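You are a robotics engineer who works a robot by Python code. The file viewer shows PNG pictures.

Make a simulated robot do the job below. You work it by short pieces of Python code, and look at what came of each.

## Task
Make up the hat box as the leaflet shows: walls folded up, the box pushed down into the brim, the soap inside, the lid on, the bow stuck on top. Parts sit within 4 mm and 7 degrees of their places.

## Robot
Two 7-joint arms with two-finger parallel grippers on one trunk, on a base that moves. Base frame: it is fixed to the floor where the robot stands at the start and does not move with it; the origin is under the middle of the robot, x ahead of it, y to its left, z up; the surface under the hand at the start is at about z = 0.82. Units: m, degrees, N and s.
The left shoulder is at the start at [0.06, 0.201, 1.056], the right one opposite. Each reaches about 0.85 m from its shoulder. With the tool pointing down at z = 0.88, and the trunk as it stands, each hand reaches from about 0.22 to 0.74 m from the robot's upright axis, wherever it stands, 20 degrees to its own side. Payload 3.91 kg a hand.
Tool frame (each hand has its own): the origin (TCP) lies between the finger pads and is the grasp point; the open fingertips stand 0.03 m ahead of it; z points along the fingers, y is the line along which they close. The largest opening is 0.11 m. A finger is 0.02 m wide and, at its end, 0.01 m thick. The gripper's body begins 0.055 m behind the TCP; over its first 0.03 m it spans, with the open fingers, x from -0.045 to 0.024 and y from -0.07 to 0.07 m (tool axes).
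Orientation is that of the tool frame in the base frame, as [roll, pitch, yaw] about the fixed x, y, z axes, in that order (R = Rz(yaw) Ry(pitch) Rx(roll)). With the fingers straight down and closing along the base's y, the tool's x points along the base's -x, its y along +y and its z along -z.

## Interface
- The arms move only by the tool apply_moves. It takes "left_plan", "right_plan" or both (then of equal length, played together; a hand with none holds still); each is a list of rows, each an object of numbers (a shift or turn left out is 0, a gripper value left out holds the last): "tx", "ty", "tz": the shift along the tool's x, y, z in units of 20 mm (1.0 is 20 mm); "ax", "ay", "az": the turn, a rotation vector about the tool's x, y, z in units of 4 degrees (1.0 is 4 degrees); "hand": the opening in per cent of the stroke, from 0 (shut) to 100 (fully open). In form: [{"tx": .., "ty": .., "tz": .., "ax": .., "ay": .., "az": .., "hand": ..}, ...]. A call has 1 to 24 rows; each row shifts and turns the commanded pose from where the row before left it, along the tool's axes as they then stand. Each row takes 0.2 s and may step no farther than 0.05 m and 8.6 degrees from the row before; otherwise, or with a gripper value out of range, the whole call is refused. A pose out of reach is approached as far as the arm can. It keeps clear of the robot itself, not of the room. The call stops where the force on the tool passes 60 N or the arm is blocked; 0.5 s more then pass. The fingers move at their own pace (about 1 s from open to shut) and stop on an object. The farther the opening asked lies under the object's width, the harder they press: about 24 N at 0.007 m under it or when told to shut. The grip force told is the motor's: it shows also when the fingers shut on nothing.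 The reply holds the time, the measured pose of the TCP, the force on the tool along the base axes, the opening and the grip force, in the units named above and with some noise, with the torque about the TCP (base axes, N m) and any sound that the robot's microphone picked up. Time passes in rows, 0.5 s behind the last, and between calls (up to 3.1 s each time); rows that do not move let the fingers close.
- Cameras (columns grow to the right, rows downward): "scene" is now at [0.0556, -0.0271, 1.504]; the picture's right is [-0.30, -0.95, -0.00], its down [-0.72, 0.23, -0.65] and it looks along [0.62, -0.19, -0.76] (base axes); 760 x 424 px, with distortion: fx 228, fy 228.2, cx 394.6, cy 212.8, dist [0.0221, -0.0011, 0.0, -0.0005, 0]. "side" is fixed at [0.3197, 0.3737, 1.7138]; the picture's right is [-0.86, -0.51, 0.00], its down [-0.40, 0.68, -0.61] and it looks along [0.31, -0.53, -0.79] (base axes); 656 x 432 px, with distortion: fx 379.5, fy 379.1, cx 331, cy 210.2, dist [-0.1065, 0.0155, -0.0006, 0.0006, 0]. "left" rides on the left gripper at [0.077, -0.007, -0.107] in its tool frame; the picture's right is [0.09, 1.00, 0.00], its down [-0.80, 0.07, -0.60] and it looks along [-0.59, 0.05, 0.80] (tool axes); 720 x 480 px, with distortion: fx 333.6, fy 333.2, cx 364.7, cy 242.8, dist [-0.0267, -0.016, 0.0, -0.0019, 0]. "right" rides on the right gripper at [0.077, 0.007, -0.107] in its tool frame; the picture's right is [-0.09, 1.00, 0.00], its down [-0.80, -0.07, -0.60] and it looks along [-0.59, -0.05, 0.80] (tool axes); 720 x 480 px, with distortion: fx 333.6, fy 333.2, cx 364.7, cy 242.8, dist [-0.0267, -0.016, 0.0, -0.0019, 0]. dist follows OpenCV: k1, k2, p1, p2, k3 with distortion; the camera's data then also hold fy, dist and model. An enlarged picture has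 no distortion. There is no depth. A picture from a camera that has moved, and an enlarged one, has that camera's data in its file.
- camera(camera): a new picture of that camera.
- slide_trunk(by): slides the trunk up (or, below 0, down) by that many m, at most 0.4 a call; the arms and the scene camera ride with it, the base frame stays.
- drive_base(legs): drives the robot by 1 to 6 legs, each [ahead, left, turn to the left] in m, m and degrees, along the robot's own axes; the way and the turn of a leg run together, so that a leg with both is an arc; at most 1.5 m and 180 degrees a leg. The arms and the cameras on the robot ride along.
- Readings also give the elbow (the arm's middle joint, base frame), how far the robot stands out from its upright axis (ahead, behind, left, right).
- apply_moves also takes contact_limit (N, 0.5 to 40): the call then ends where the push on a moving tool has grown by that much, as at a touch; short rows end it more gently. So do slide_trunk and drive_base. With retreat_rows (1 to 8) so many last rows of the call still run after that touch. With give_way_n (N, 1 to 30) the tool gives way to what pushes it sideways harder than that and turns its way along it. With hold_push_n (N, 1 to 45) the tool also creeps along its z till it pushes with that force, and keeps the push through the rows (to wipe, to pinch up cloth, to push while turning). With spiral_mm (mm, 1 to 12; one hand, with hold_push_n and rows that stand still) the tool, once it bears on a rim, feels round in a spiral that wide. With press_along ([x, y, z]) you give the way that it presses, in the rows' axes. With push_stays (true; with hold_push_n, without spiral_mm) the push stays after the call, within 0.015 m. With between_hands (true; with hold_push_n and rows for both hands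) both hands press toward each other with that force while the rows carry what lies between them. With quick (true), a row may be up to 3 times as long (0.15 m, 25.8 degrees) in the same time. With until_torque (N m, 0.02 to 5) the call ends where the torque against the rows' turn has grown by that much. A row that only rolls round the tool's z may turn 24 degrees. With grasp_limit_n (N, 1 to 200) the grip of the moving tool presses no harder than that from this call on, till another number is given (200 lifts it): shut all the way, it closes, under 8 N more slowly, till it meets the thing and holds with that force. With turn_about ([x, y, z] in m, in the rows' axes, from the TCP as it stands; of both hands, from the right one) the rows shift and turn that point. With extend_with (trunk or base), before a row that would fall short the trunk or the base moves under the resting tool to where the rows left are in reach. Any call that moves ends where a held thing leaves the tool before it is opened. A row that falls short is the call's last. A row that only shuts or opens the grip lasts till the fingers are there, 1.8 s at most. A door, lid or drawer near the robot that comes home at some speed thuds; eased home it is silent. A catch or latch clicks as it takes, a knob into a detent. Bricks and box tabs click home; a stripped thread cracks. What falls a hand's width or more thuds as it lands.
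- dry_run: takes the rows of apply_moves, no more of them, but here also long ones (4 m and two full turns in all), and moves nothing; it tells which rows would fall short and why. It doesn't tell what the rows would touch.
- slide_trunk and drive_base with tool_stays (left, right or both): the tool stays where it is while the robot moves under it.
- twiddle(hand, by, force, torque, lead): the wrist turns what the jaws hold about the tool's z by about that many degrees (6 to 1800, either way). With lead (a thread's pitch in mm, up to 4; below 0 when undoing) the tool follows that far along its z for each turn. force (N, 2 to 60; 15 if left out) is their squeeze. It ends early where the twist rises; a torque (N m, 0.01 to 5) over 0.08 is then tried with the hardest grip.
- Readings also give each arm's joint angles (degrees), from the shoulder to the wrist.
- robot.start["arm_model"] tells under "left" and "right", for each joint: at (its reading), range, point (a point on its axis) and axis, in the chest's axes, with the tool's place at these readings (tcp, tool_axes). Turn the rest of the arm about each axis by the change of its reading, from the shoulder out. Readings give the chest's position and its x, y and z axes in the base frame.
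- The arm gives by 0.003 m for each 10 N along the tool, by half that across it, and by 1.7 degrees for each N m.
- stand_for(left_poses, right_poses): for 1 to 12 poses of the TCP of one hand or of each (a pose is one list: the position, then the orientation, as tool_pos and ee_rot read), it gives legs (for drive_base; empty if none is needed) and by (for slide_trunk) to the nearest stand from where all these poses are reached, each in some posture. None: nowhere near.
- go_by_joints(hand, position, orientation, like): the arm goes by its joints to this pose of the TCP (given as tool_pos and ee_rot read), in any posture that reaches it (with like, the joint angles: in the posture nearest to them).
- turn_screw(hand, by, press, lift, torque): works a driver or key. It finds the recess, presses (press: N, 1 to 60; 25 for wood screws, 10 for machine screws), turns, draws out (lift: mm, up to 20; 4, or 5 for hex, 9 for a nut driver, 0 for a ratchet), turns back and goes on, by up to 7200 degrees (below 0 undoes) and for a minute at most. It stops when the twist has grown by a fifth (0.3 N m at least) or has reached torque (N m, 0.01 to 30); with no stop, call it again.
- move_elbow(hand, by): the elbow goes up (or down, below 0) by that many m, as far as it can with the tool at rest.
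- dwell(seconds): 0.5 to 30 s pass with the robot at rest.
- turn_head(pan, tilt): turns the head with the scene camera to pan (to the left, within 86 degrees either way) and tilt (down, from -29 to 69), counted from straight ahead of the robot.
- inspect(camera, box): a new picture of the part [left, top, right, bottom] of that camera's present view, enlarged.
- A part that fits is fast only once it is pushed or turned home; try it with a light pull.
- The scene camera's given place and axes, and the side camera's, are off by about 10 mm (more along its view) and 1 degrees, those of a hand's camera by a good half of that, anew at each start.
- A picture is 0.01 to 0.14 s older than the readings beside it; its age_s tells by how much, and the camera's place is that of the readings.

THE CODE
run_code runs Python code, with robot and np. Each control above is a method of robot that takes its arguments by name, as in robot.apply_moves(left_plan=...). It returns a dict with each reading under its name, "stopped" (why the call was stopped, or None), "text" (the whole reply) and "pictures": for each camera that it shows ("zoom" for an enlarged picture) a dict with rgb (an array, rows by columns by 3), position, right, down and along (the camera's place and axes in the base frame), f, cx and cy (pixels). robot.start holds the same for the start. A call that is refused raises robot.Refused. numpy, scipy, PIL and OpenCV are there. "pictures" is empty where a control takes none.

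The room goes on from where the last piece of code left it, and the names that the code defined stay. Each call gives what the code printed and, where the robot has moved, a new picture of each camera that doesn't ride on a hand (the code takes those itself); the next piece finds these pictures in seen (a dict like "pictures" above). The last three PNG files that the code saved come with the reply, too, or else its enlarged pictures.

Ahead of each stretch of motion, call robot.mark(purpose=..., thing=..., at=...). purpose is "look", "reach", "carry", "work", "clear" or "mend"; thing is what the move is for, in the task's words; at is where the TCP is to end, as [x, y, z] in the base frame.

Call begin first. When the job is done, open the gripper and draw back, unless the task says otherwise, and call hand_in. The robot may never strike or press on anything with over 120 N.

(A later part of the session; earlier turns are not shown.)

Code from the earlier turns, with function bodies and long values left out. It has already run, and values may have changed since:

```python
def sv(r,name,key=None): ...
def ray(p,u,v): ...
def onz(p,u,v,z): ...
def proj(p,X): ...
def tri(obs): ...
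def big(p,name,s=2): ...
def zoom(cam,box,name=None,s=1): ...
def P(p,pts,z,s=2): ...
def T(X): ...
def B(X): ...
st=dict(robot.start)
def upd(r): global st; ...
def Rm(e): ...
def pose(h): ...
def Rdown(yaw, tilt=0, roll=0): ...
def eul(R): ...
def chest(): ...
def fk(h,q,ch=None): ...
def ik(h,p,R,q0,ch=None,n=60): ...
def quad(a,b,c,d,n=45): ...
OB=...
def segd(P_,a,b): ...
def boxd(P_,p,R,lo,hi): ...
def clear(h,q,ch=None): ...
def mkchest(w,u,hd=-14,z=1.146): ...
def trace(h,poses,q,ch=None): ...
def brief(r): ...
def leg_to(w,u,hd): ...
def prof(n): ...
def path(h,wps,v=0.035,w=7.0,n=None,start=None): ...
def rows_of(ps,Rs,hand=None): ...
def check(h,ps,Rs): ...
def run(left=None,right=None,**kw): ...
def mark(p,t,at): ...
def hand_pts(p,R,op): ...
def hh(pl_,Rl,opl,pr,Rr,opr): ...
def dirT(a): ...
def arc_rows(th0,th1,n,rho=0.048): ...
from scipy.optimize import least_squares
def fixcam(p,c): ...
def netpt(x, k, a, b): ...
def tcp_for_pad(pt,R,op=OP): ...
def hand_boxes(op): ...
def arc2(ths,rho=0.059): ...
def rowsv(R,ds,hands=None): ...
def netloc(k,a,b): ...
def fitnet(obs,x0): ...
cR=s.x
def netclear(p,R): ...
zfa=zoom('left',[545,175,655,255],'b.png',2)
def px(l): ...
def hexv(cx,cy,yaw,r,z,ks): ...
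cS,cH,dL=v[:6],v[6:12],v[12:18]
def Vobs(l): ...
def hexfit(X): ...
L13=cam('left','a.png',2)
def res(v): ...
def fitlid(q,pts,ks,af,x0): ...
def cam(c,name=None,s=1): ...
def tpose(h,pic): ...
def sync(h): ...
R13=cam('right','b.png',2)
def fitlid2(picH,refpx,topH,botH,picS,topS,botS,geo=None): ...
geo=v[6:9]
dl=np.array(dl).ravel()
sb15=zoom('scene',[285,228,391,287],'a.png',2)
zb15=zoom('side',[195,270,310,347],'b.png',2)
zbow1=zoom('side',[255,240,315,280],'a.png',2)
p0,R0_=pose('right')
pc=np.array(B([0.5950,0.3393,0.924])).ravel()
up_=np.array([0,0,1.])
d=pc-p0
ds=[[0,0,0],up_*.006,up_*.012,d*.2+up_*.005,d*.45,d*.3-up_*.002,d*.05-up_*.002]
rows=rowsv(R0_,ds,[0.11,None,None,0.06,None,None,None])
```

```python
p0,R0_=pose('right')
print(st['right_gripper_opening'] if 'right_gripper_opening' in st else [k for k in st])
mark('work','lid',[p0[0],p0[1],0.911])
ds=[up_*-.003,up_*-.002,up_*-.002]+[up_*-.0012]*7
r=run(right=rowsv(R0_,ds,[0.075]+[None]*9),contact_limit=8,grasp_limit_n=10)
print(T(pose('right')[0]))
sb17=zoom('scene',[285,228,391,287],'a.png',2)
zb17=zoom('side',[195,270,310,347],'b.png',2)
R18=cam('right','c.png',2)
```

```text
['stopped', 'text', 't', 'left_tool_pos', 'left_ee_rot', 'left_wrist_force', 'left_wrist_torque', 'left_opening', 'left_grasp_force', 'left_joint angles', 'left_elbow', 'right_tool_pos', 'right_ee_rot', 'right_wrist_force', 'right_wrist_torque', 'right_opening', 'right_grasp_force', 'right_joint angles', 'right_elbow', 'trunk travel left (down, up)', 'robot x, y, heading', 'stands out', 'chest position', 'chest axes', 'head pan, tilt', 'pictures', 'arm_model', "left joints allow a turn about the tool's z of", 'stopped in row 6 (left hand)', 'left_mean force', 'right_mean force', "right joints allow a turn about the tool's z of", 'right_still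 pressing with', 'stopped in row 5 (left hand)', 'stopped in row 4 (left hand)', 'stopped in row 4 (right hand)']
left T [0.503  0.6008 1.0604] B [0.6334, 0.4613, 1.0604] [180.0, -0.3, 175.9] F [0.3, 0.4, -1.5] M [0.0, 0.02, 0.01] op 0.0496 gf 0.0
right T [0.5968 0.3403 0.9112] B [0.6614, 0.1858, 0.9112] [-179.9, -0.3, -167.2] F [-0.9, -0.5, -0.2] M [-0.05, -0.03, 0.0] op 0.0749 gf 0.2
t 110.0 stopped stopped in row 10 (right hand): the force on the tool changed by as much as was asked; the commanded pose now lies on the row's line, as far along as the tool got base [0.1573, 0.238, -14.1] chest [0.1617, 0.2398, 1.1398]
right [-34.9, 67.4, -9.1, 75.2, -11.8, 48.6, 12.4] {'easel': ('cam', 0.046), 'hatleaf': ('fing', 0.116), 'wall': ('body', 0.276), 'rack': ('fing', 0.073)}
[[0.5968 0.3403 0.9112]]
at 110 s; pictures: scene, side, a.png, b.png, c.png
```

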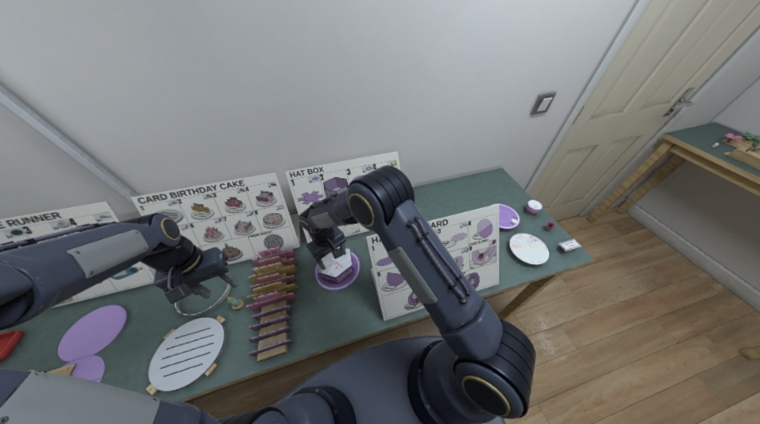

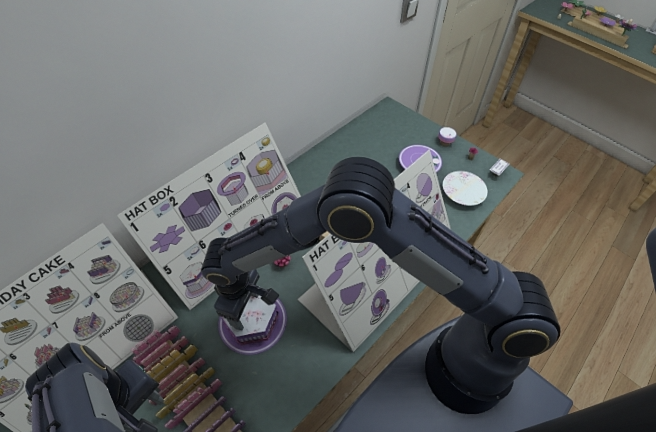

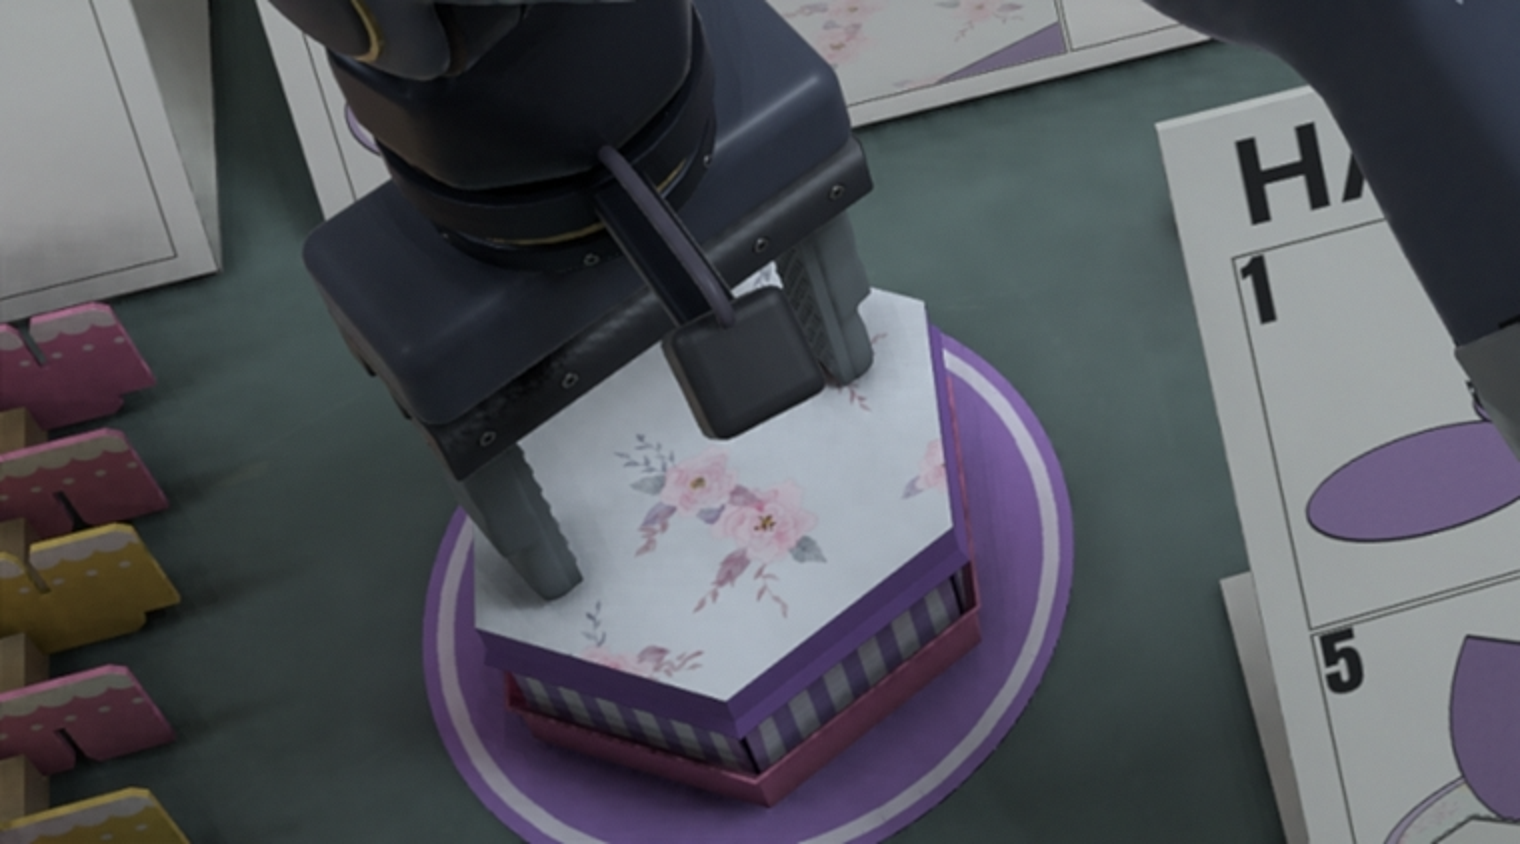

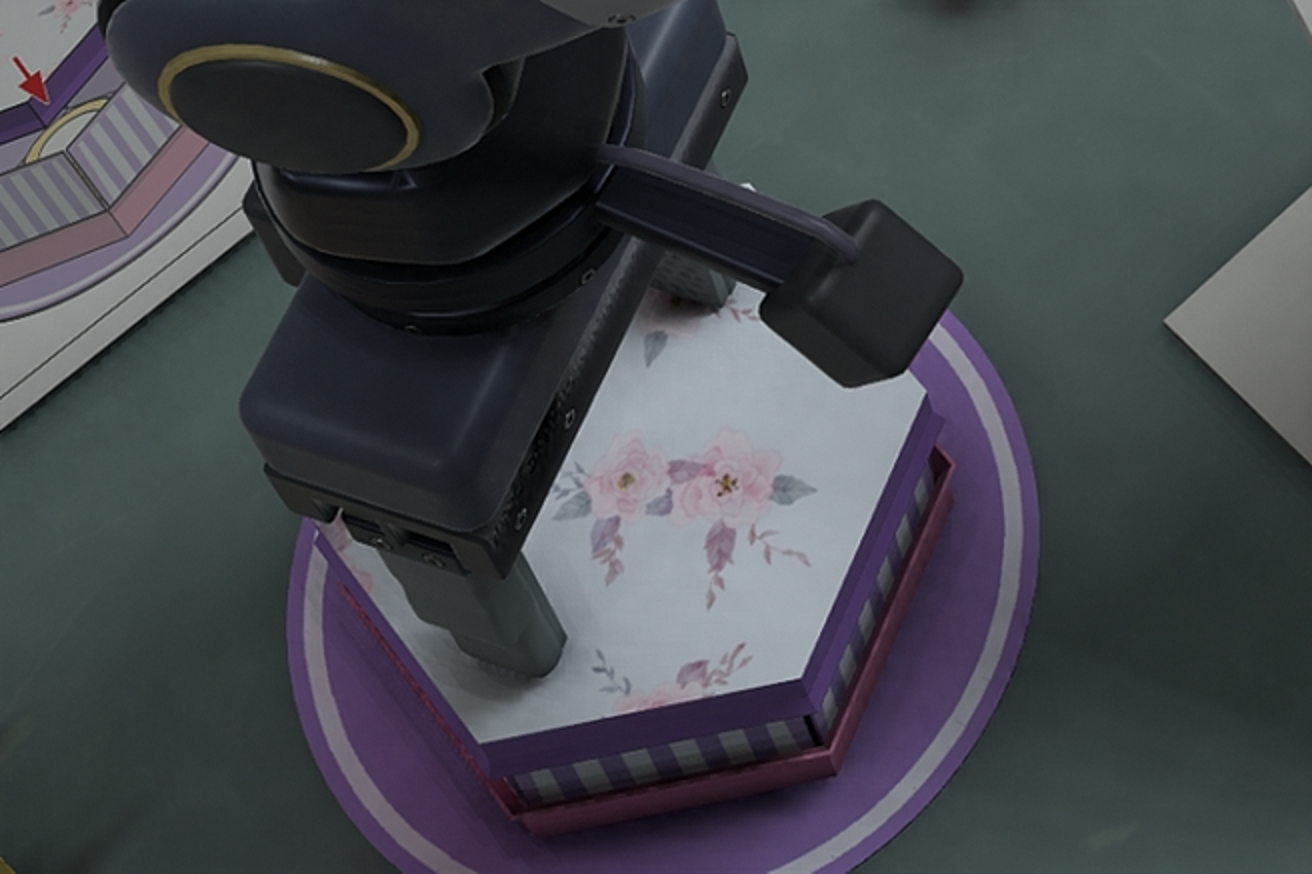

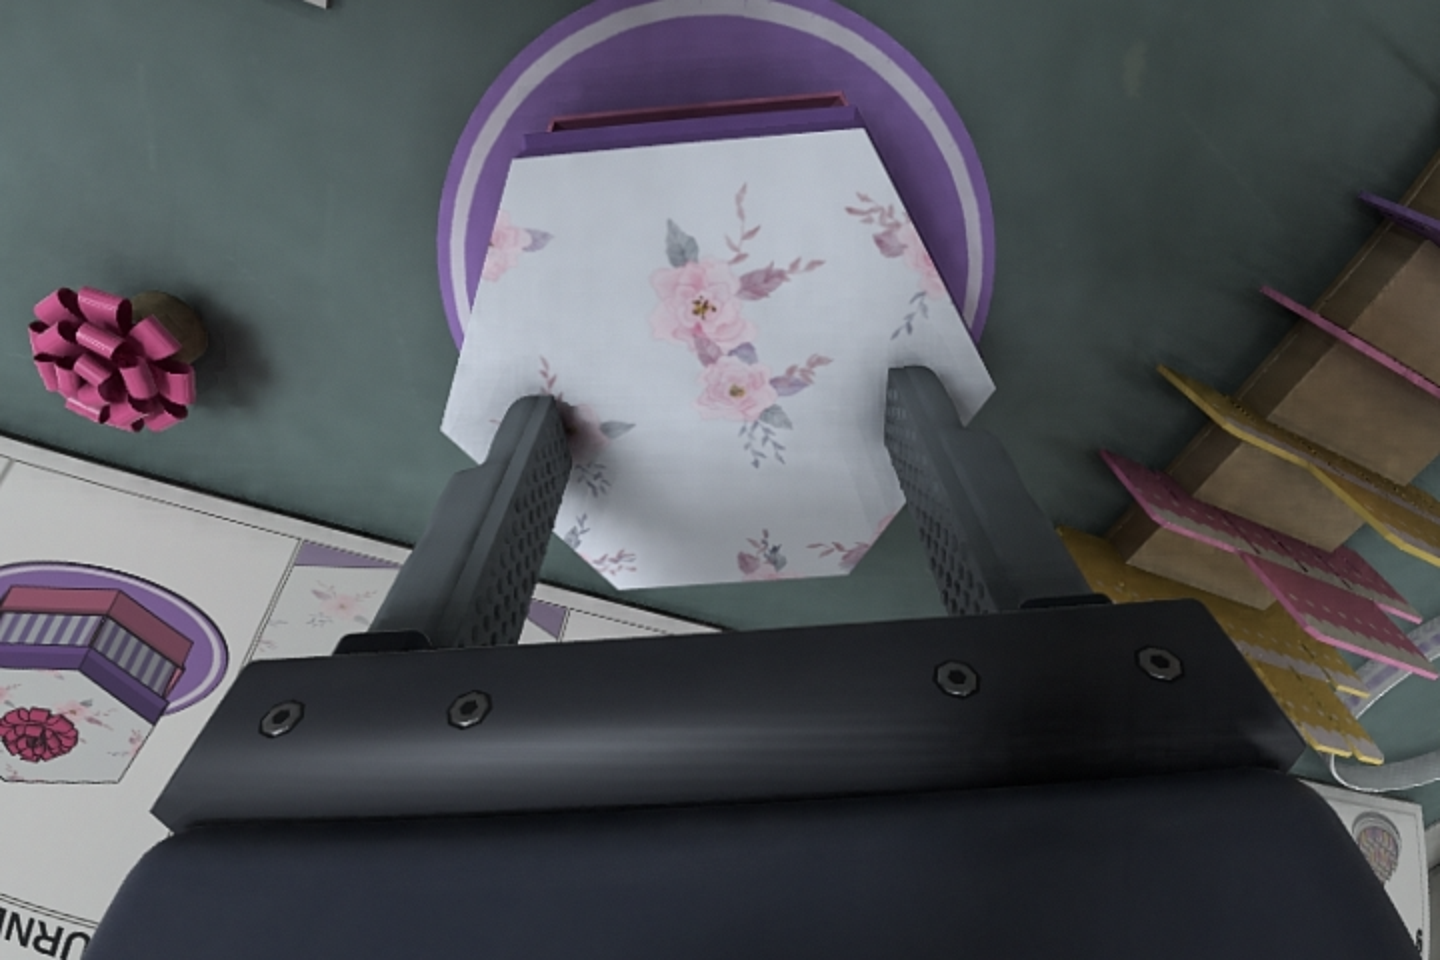

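```python
v,Rn=fitlid2(sb17,{3:(504,708),4:(979,610),6:(1221,580)},{0:(476,627),1:(727,701),2:(953,527),3:(924,301)},{0:(486,665),1:(738,738),2:(971,560),3:(941,329)},zb17,{0:(480,744),1:(803,679),2:(926,392),3:(750,184)},{0:(491,780),1:(816,713),2:(944,417)},geo)
lidv=v.copy()
# hand camera view of the lid top
pts=[(513,158),(865,128),(996,390),(849,573),(618,590),(441,429)]
q=fixcam(R18,cR)
X=P(q,pts,0.881);print(T(X),T(X.mean(0)),[np.linalg.norm(X[i]-X[i+3])*.866 for i in range(3)])
print('lid centre in tool',pose('right')[1].T@(X.mean(0)-pose('right')[0]))
zr1=zoom('right',[0,130,135,220],'a.png',2)
print(r['text'][-600:])
```

```text
top [[0.5966 0.3396 0.879 ]] mouth [[0.5964 0.3396 0.8643]] rpy [ 0.8174  0.0672 86.7567] af [0.114  0.1179] h 0.014679204166655581 res 1.084259133273008 0.5234002460629008
[[0.5602 0.2825 0.881 ]
 [0.5317 0.3404 0.881 ]
 [0.5676 0.3933 0.881 ]
 [0.6302 0.3887 0.881 ]
 [0.66   0.3316 0.881 ]
 [0.6247 0.2782 0.881 ]] [[0.5957 0.3358 0.881 ]] [np.float64(0.11013797442321326), np.float64(0.111417304848908), np.float64(0.11127534646506401)]
lid centre in tool [ 0.0028 -0.0035  0.0302]
-34.9, 67.4, -9.1, 75.2, -11.8, 48.6, 12.4]
right_elbow: [0.4465, 0.0865, 1.3219]
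right joints allow a turn about the tool's z of: [200.0, -210.0]
trunk travel left (down, up): [-0.585, 0.005]
robot x, y, heading: [0.1573, 0.238, -14.1]
stands out: [0.556, 0.287, 0.391, 0.297]
chest position: [0.1617, 0.2398, 1.1398]
chest axes: [[0.9701, -0.2429, -0.002], [0.2429, 0.9701, -0.001], [0.0022, 0.0005, 1.0]]
head pan, tilt: [-17.3, 49.2]
stopped in row 10 (right hand): the force on the tool changed by as much as was asked; the commanded pose now lies on the row's line, as far along as the tool got
at 110 s; pictures: a.png
```

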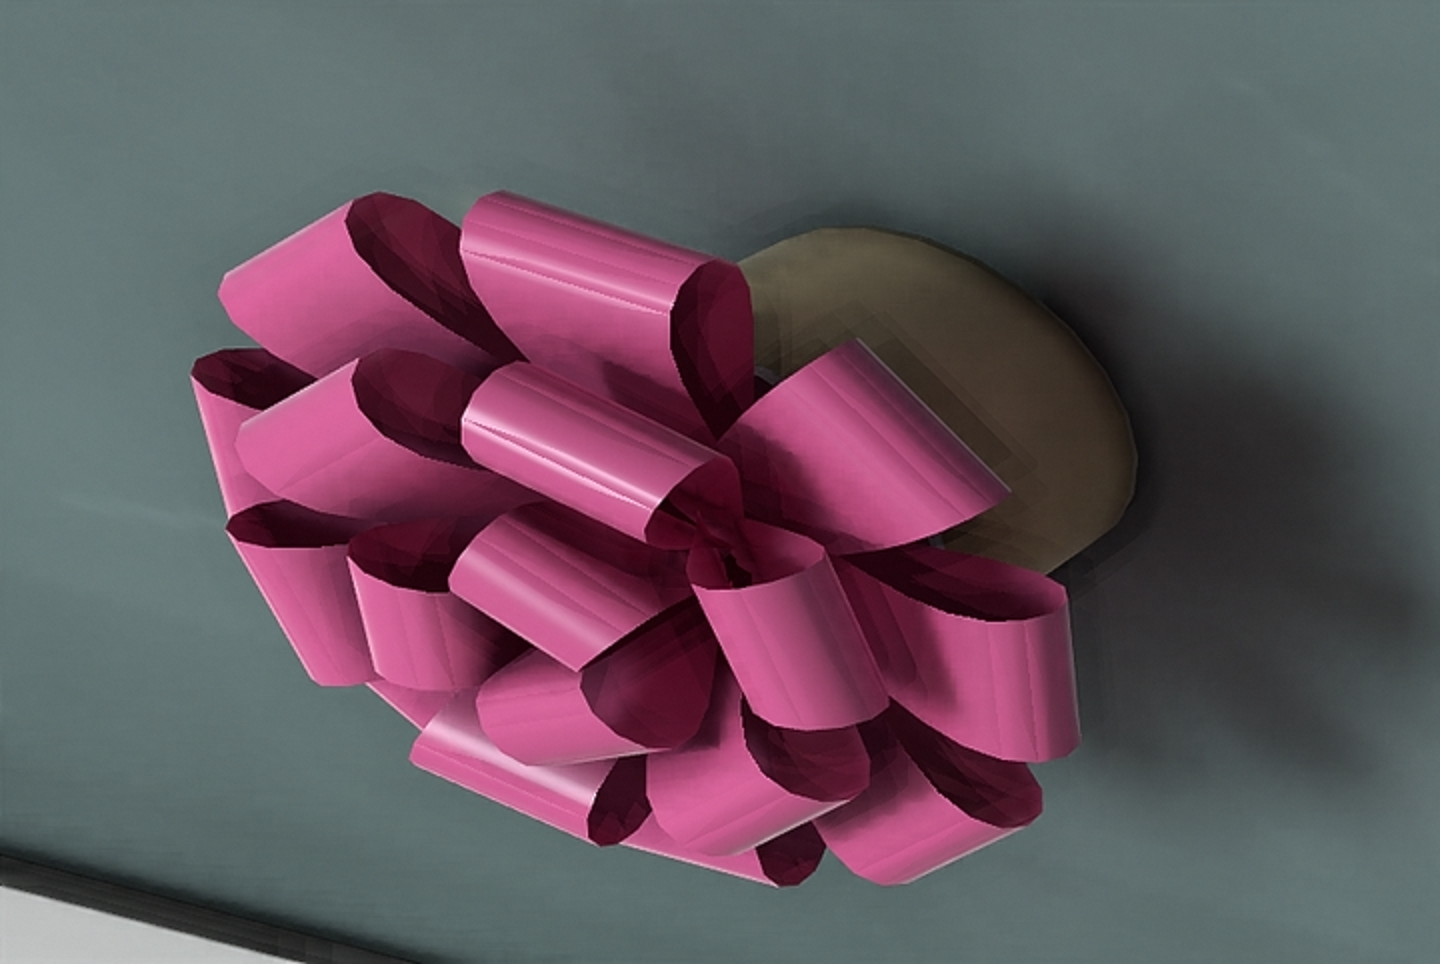

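```python
qa=fixcam(zr1,cR);qb=fixcam(zbow1,cS)
a=px([(640,548)])[0];b=px([(592.5,400)])[0]
X,res=tri([(qa,*a),(qb,*b)]);print(T(X),res)
# widths
print('side width',np.linalg.norm(np.diff(P(qb,[(407,405),(778,400)],X[2]),axis=0)))
print('cork',T(P(qa,[(830,228),(1137,470),(1020,285),(1090,545)],0.821)))
print(T(P(qb,[(610,588),(520,530),(697,545)],0.821)))
for n in ['R7','R9','R10','R13','R14','L11','L12','L13','L14','zl1']:
    if n in globals():
        p=globals()[n];print(n,T(p['position']),proj(p,X)*2,p['rgb'].shape)
print(OB)
```

```text
[[0.6594 0.1819 0.8524]] [np.float64(0.0016166442181391235), np.float64(0.0016166442181392556)]
side width 0.04507802129525195
cork [[0.6531 0.1714 0.821 ]
 [0.6642 0.189  0.821 ]
 [0.6527 0.1826 0.821 ]
 [0.6716 0.1855 0.821 ]]
[[0.655  0.189  0.821 ]
 [0.6691 0.1916 0.821 ]
 [0.6519 0.1774 0.821 ]]
R7 [[0.5068 0.3013 1.0289]] [[158.7362 309.4762]] (480, 720, 3)
R9 [[0.5943 0.0369 1.022 ]] [[1301.6328  264.2576]] (480, 720, 3)
R10 [[0.5945 0.0345 0.9853]] [[1417.1568  321.3748]] (480, 720, 3)
R13 [[0.5949 0.0342 1.016 ]] [[1327.6878  272.5404]] (480, 720, 3)
R14 [[0.5573 0.3319 1.0311]] [[ 62.4249 206.9612]] (480, 720, 3)
L11 [[0.5182 0.3364 0.9881]] [[183.933 584.982]] (480, 720, 3)
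L12 [[0.5178 0.3363 0.9732]] [[157.5493 621.9462]] (480, 720, 3)
L13 [[0.5159 0.3381 0.9598]] [[118.7207 666.5071]] (480, 720, 3)
L14 [[0.5185 0.3362 0.9593]] [[115.3243 660.8748]] (480, 720, 3)
zl1 [[0.2198 0.4399 1.7138]] [[213.9457 717.0209]] (437, 656, 3)
{'easel': array([[ 0.306 , -0.2896,  0.82  ],
       [ 0.3094, -0.2905,  0.826 ],
       [ 0.3128, -0.2913,  0.832 ],
       ...,
       [ 0.5605,  0.0911,  1.073 ],
       [ 0.5596,  0.0913,  1.079 ],
       [ 0.5587,  0.0915,  1.085 ]], shape=(4050, 3)), 'hatleaf': array([[ 0.7129, -0.1747,  0.82  ],
       [ 0.7163, -0.1755,  0.826 ],
       [ 0.7196, -0.1763,  0.832 ],
       ...,
       [ 0.9549,  0.1999,  1.071 ],
       [ 0.9582,  0.1991,  1.077 ],
       [ 0.9615,  0.1983,  1.083 ]], shape=(2025, 3)), 'wall': array([[ 0.7476, -0.9078,  0.82  ],
       [ 0.7476, -0.9078,  0.8299],
       [ 0.7476, -0.9078,  0.8397],
       ...,
       [ 1.0863,  0.4506,  1.4803],
       [ 1.0863,  0.4506,  1.4901],
       [ 1.0863,  0.4506,  1.5   ]], shape=(4900, 3)), 'rack': array([[0.4654, 0.3787, 0.866 ],
       [0.4657, 0.3798, 0.866 ],
       [0.466 , 0.3809, 0.866 ],
       ...,
       [0.8349, 0.4136, 0.905 ],
       [0.8357, 0.4169, 0.905 ],
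       [0.8365, 0.4201, 0.905 ]], shape=(1800, 3))}
at 110 s; pictures: none, as the robot has not moved
```

```python
p0,R0_=pose('right')
Bv=lambda x:np.array(B(x)).ravel()
Rg=Rdown(166)
wps=[(Bv([0.603,0.337,0.928]),R0_),(Bv([0.645,0.28,0.935]),Rdown(178)),(Bv([0.662,0.215,0.928]),Rdown(168)),(Bv([0.6625,0.180,0.912]),Rg)]
pa=path('right',wps,v=0.03)
check('right',*pa)
print(T(pa[0]))
pb=path('right',[(Bv([0.6625,0.180,0.876]),Rg)],start=(pa[0][-1],pa[1][-1]));check('right',*pb)
print(robot.dry_run(right_plan=rows_of(*pa))['text'])
```

```text
right rows 9 maxerr 0.0002 q [-20.  62. -16.  75.  -7.  49.  17.] {'easel': ('cam', 0.025), 'hatleaf': ('fing', 0.084), 'wall': ('j6', 0.227), 'rack': ('fing', 0.074)}
[[0.5968 0.3403 0.9112]
 [0.5997 0.3391 0.9218]
 [0.6077 0.3332 0.9299]
 [0.6267 0.3124 0.9336]
 [0.6432 0.2853 0.935 ]
 [0.6508 0.2587 0.9341]
 [0.6579 0.2313 0.9308]
 [0.6635 0.2054 0.9252]
 [0.6632 0.1884 0.9169]
 [0.6625 0.18   0.912 ]]
right rows 3 maxerr 0.0002 q [-19.  66. -16.  74.  -7.  45.  17.] {'easel': ('cam', 0.024), 'hatleaf': ('fing', 0.067), 'wall': ('j6', 0.229), 'rack': ('fing', 0.23)}
every row is in reach
at 110 s; pictures: scene, side
```

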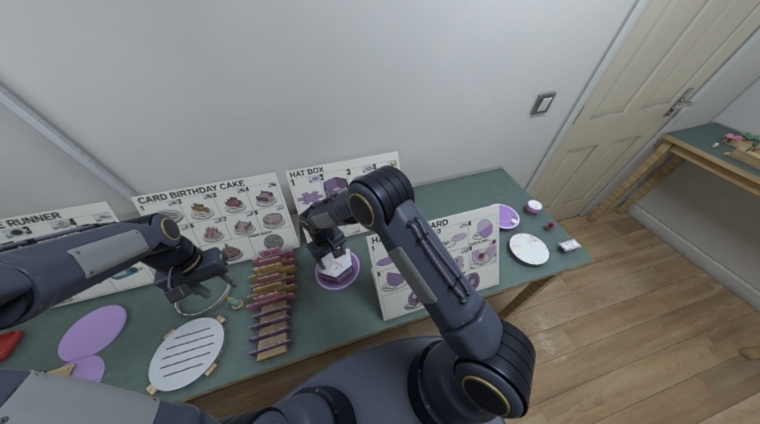

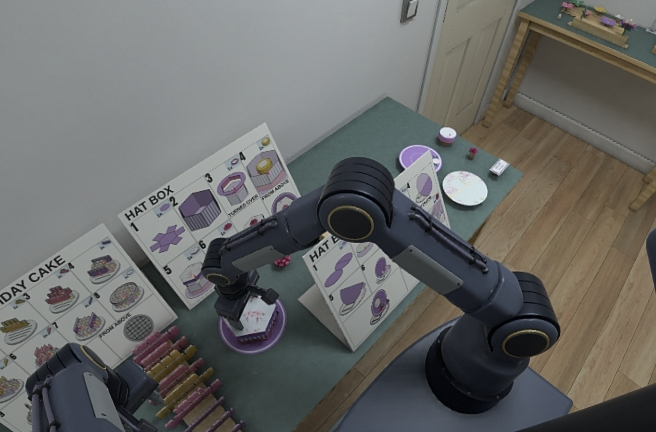

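```python
mark('reach','bow',pa[0][-1])
r=run(right=rows_of(*pa))
R19=cam('right','a.png',2)
zr2=zoom('right',[285,130,435,230],'b.png',2)
zb18=zoom('side',[195,270,310,347],'c.png',2)
sb18=zoom('scene',[285,228,391,287])
```

```text
left T [0.503  0.6004 1.0605] B [0.6333, 0.4609, 1.0605] [180.0, -0.2, 175.9] F [-0.2, -0.4, -0.4] M [-0.02, -0.02, 0.0] op 0.0496 gf 0.1
right T [0.6624 0.179  0.9121] B [0.686, 0.0134, 0.9121] [179.7, 0.2, 166.2] F [0.1, -0.6, -0.4] M [-0.02, -0.05, 0.02] op 0.0749 gf 0.1
t 112.2 stopped None base [0.1573, 0.238, -14.1] chest [0.1629, 0.2387, 1.1409]
right [-20.0, 61.7, -15.8, 75.7, -7.4, 47.8, 16.8] {'easel': ('cam', 0.027), 'hatleaf': ('fing', 0.086), 'wall': ('j6', 0.231), 'rack': ('fing', 0.23)}
at 112 s; pictures: scene, side, a.png, b.png, c.png
```

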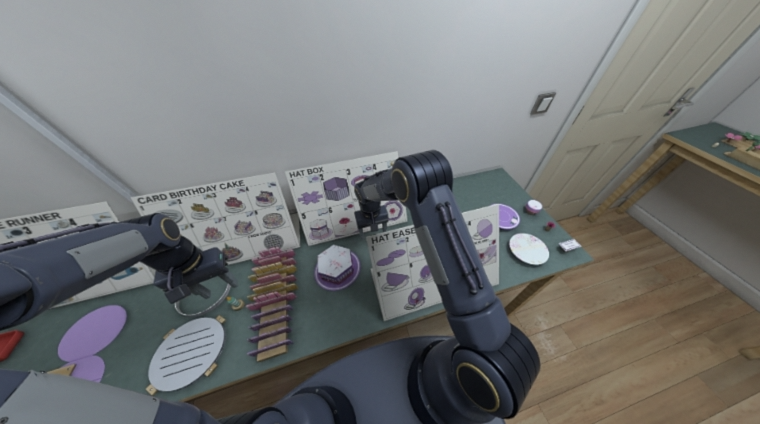

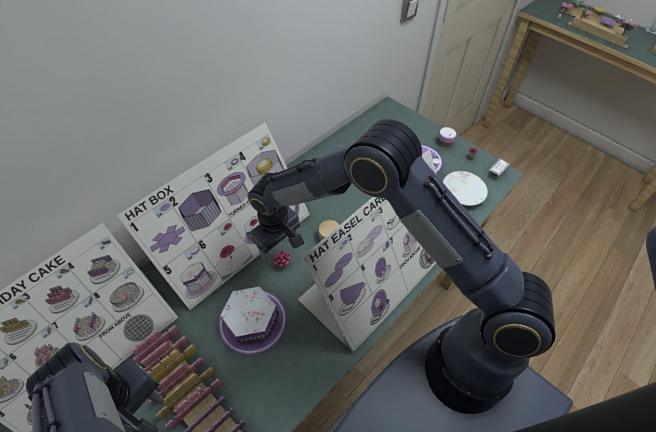

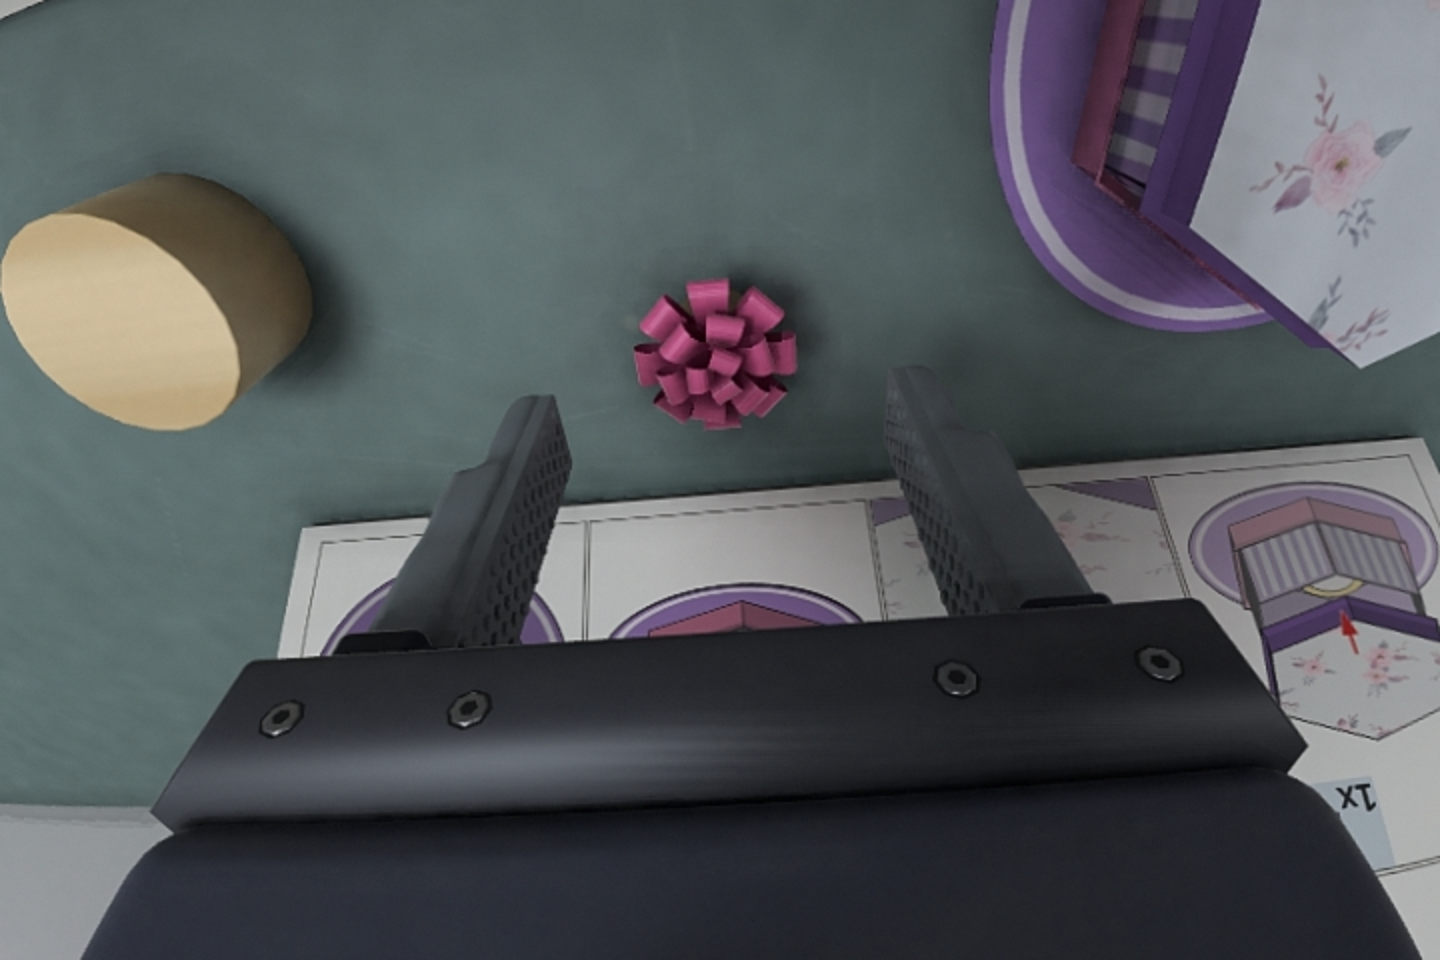

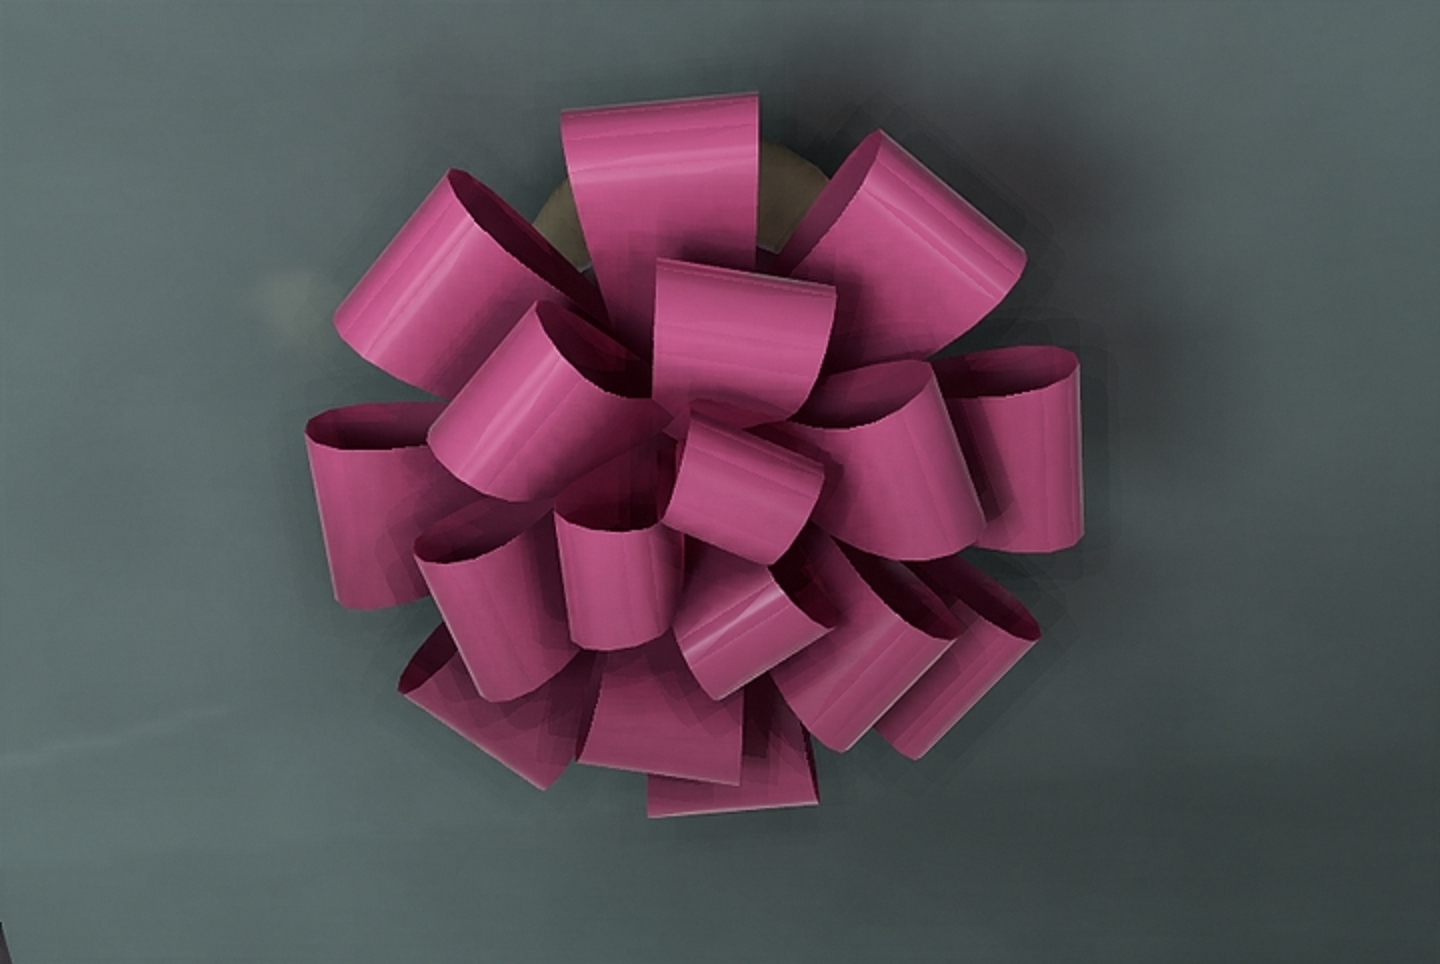

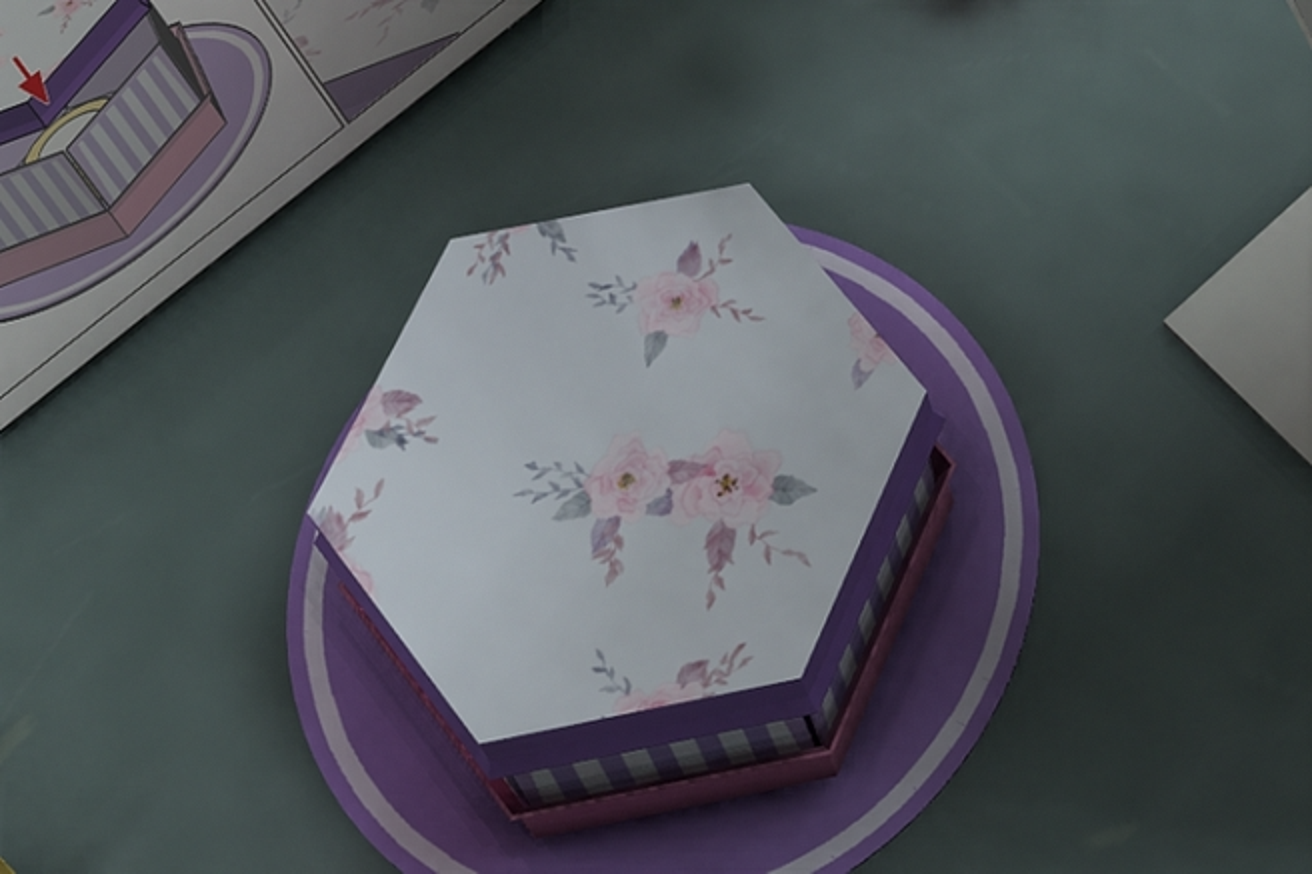

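```python
zbow2=zoom('side',[255,240,315,280],'a.png',2)
big(sb18,'b.png',2)
# crops of older oblique views
from PIL import Image
def crop(p,c,w=90):
    u,v_=int(c[0]/2),int(c[1]/2);im=Image.fromarray(p['rgb']).crop((u-w//2,v_-w//2,u+w//2,v_+w//2)).resize((720,720),Image.LANCZOS);return im
im=Image.new('RGB',(1440,720));im.paste(crop(R13,(1327,272)),(0,0));im.paste(crop(L13,(119,666)),(720,0));im.save('c.png')
```

```text
at 112 s; pictures: a.png, b.png, c.png
```

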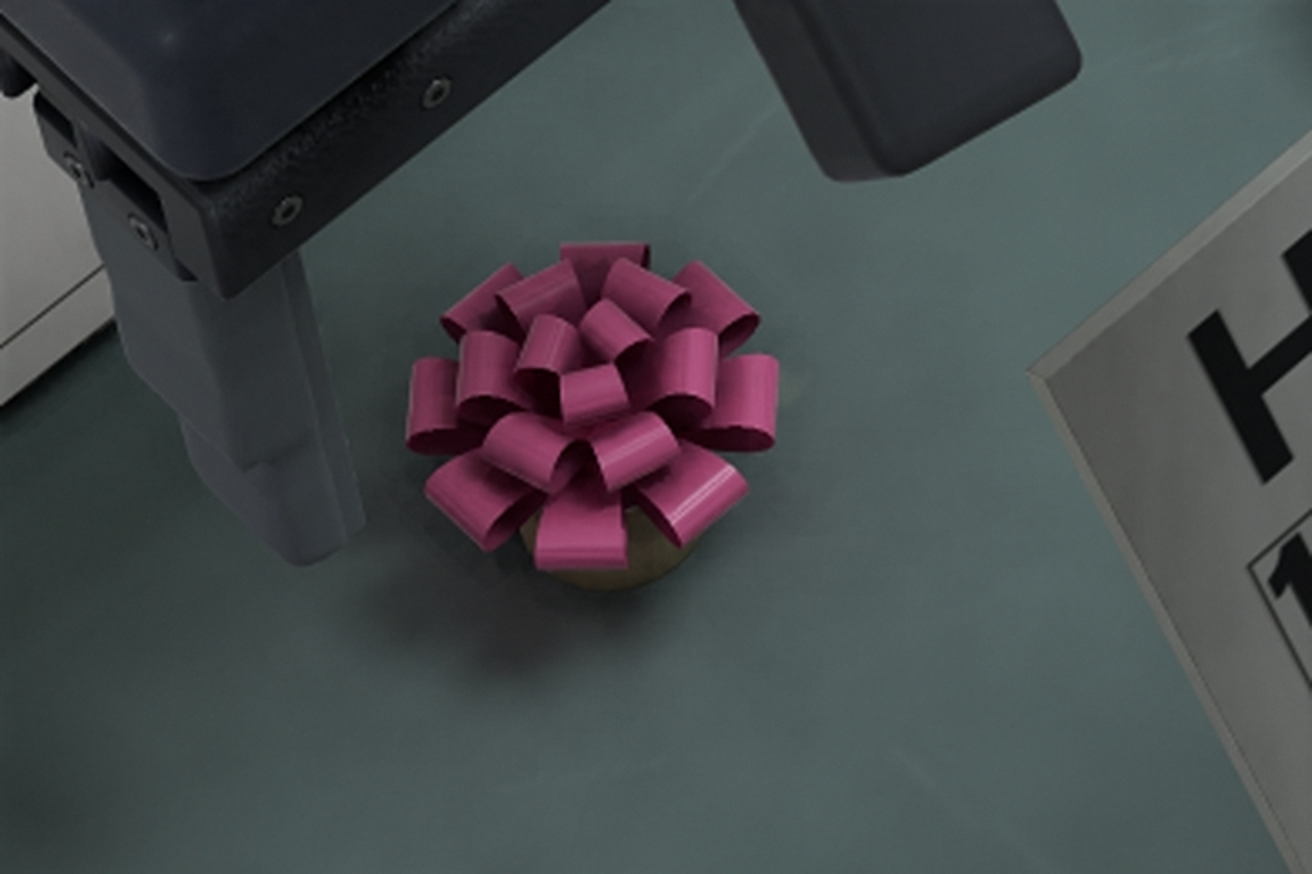

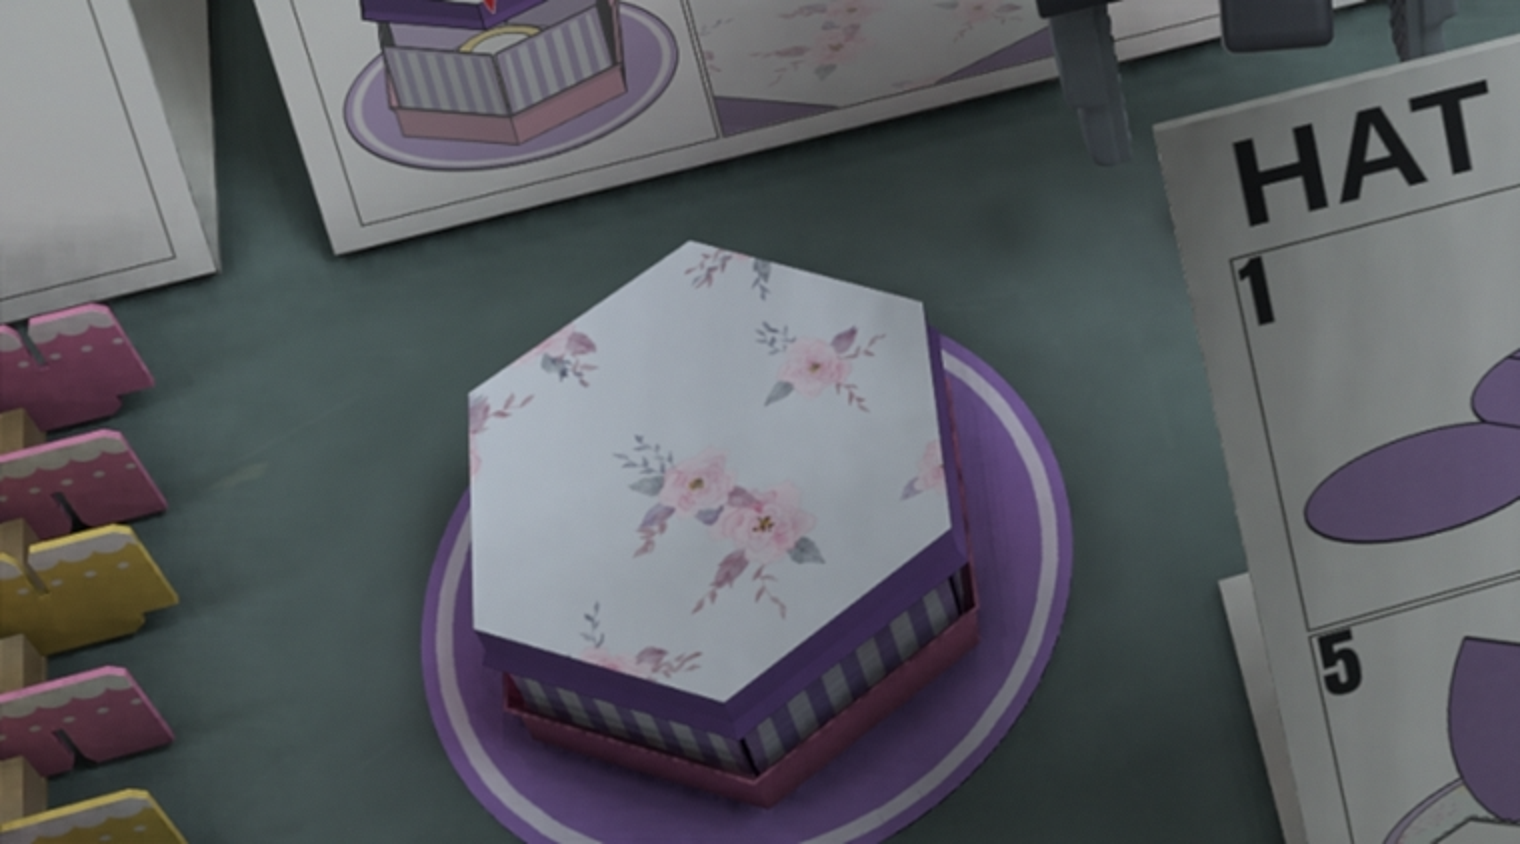

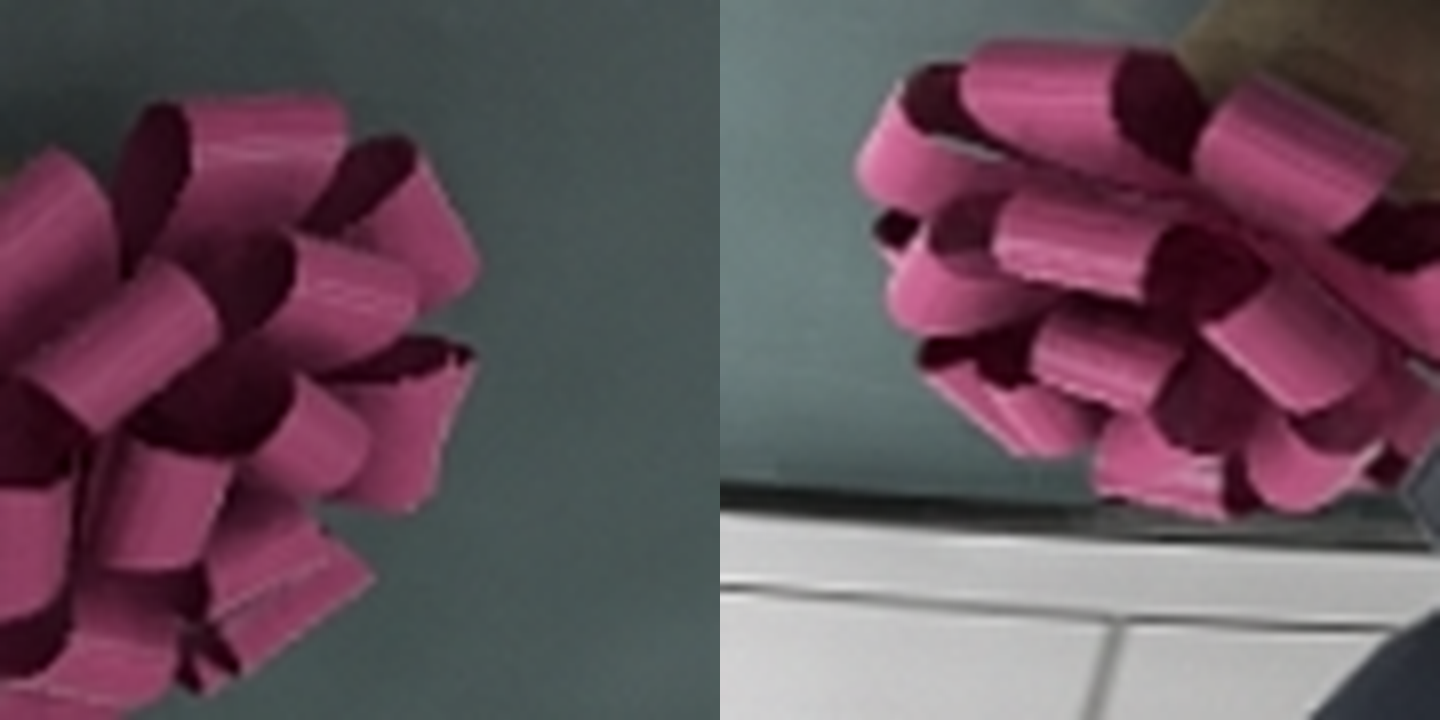

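```python
def ring(c,yaw,r,hw,angs):
    o=[]
    for a in angs:
        d=dirT(a+yaw);n=np.array([-d[1],d[0],0])
        o+=[c+d*r+n*hw,c+d*r-n*hw]
    return np.array(o)
angH=[180,135,90,45,0,315,270,225]
pH=[(561,112),(759,93),(881,130),(1026,257),(1079,358),(1083,535),(1040,635),(917,759),(818,803),(648,817),(544,790),(398,688),(337,600),(306,430),(333,320),(452,168)]
angS=[135,180,225,270,315,0,45,90]
pS=[(627,568),(536,569),(748,487),(679,546),(778,360),(775,441),(694,261),(760,315),(561,244),(650,244),(441,318),(512,264),(406,440),(412,362),(487,551),(425,490)]
qa=fixcam(zr2,cR);qb=fixcam(zbow2,cS)
def rs(v):
    return np.r_[(proj(qa,ring(v[:3],v[3],v[4],v[5],angH))-px(pH)).ravel()/2,(proj(qb,ring(v[:3]+np.r_[v[6:8],0],v[3],v[4],v[5],angS))-px(pS)).ravel(),v[6:8]/.002]
s=least_squares(rs,np.r_[Bv([.6625,.18,.852]),0,.0225,.0055,0,0],x_scale=[.001]*3+[1]+[.001]*4);v=s.x
print(T(v[:3]),v[3:],np.abs(s.fun).max(),np.sqrt((s.fun**2).mean()))
p0,R0_=pose('right');print('in tool',R0_.T@(v[:3]-p0))
bowc=v.copy()
# finger tips by the same camera
q=fixcam(R19,cR)
F=P(q,[(553,395),(889,368),(571,463),(886,436)],p0[2]-.03);print((F-p0)@R0_, np.linalg.norm(F[0]-F[1]))
print(cR)
# top loops & cork
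for nm,(a,b) in {'top57':((750,490),(592,392)),'top180':((615,580),(616,330)),'top300':((755,630),(548,346))}.items():
    X,res=tri([(qa,*px([a])[0]),(fixcam(zbow2,cS),*px([b])[0])]);print(nm,T(X),res)
q1=fixcam(zr1,cR)
X,res=tri([(qa,*px([(881,130)])[0]),(q1,*px([(857,339)])[0])]);print(T(X),res)
X,res=tri([(qa,*px([(1026,257)])[0]),(q1,*px([(1012,491)])[0])]);print(T(X),res)
# base disc edge
for z in (.836,.840,.844,.848):
    E=np.r_[P(qa,[(585,267),(765,249),(779,252)],z),P(q1,[(765,370),(938,540)],z)]
    print(z,np.linalg.norm((E-v[:3])[:,:2],axis=1))
```

```text
[[0.6668 0.1765 0.8411]] [0.3213 0.0226 0.0056 0.0002 0.0028] 3.3088509390266836 0.9240070159746391
in tool [-0.0042 -0.0028  0.071 ]
[[ 0.0099 -0.0374  0.0298]
 [ 0.0098  0.037   0.0302]
 [-0.0085 -0.0376  0.0298]
 [-0.0077  0.0372  0.0302]] 0.07442892175170437
[ 0.0009 -0.0026  0.0026  0.0047  0.0004  0.0007]
top57 [[0.6658 0.1796 0.8447]] [np.float64(6.393267880038223e-05), np.float64(6.393267880013055e-05)]
top180 [[0.6719 0.1709 0.8421]] [np.float64(0.00029180801690110623), np.float64(0.0002918080169009056)]
top300 [[0.6748 0.1791 0.8446]] [np.float64(0.00020935957896517224), np.float64(0.0002093595789653268)]
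[[0.6454 0.1883 0.8435]] [np.float64(0.00036153768872818895), np.float64(0.00036153768872817474)]
[[0.6532 0.1959 0.8432]] [np.float64(0.0005958811606034108), np.float64(0.0005958811606031948)]
0.836 [0.013  0.0129 0.013  0.0122 0.0102]
0.84 [0.0143 0.0144 0.0144 0.0155 0.0141]
0.844 [0.0157 0.0159 0.0159 0.0192 0.018 ]
0.848 [0.0171 0.0174 0.0174 0.023  0.0221]
at 112 s; pictures: none, as the robot has not moved
```

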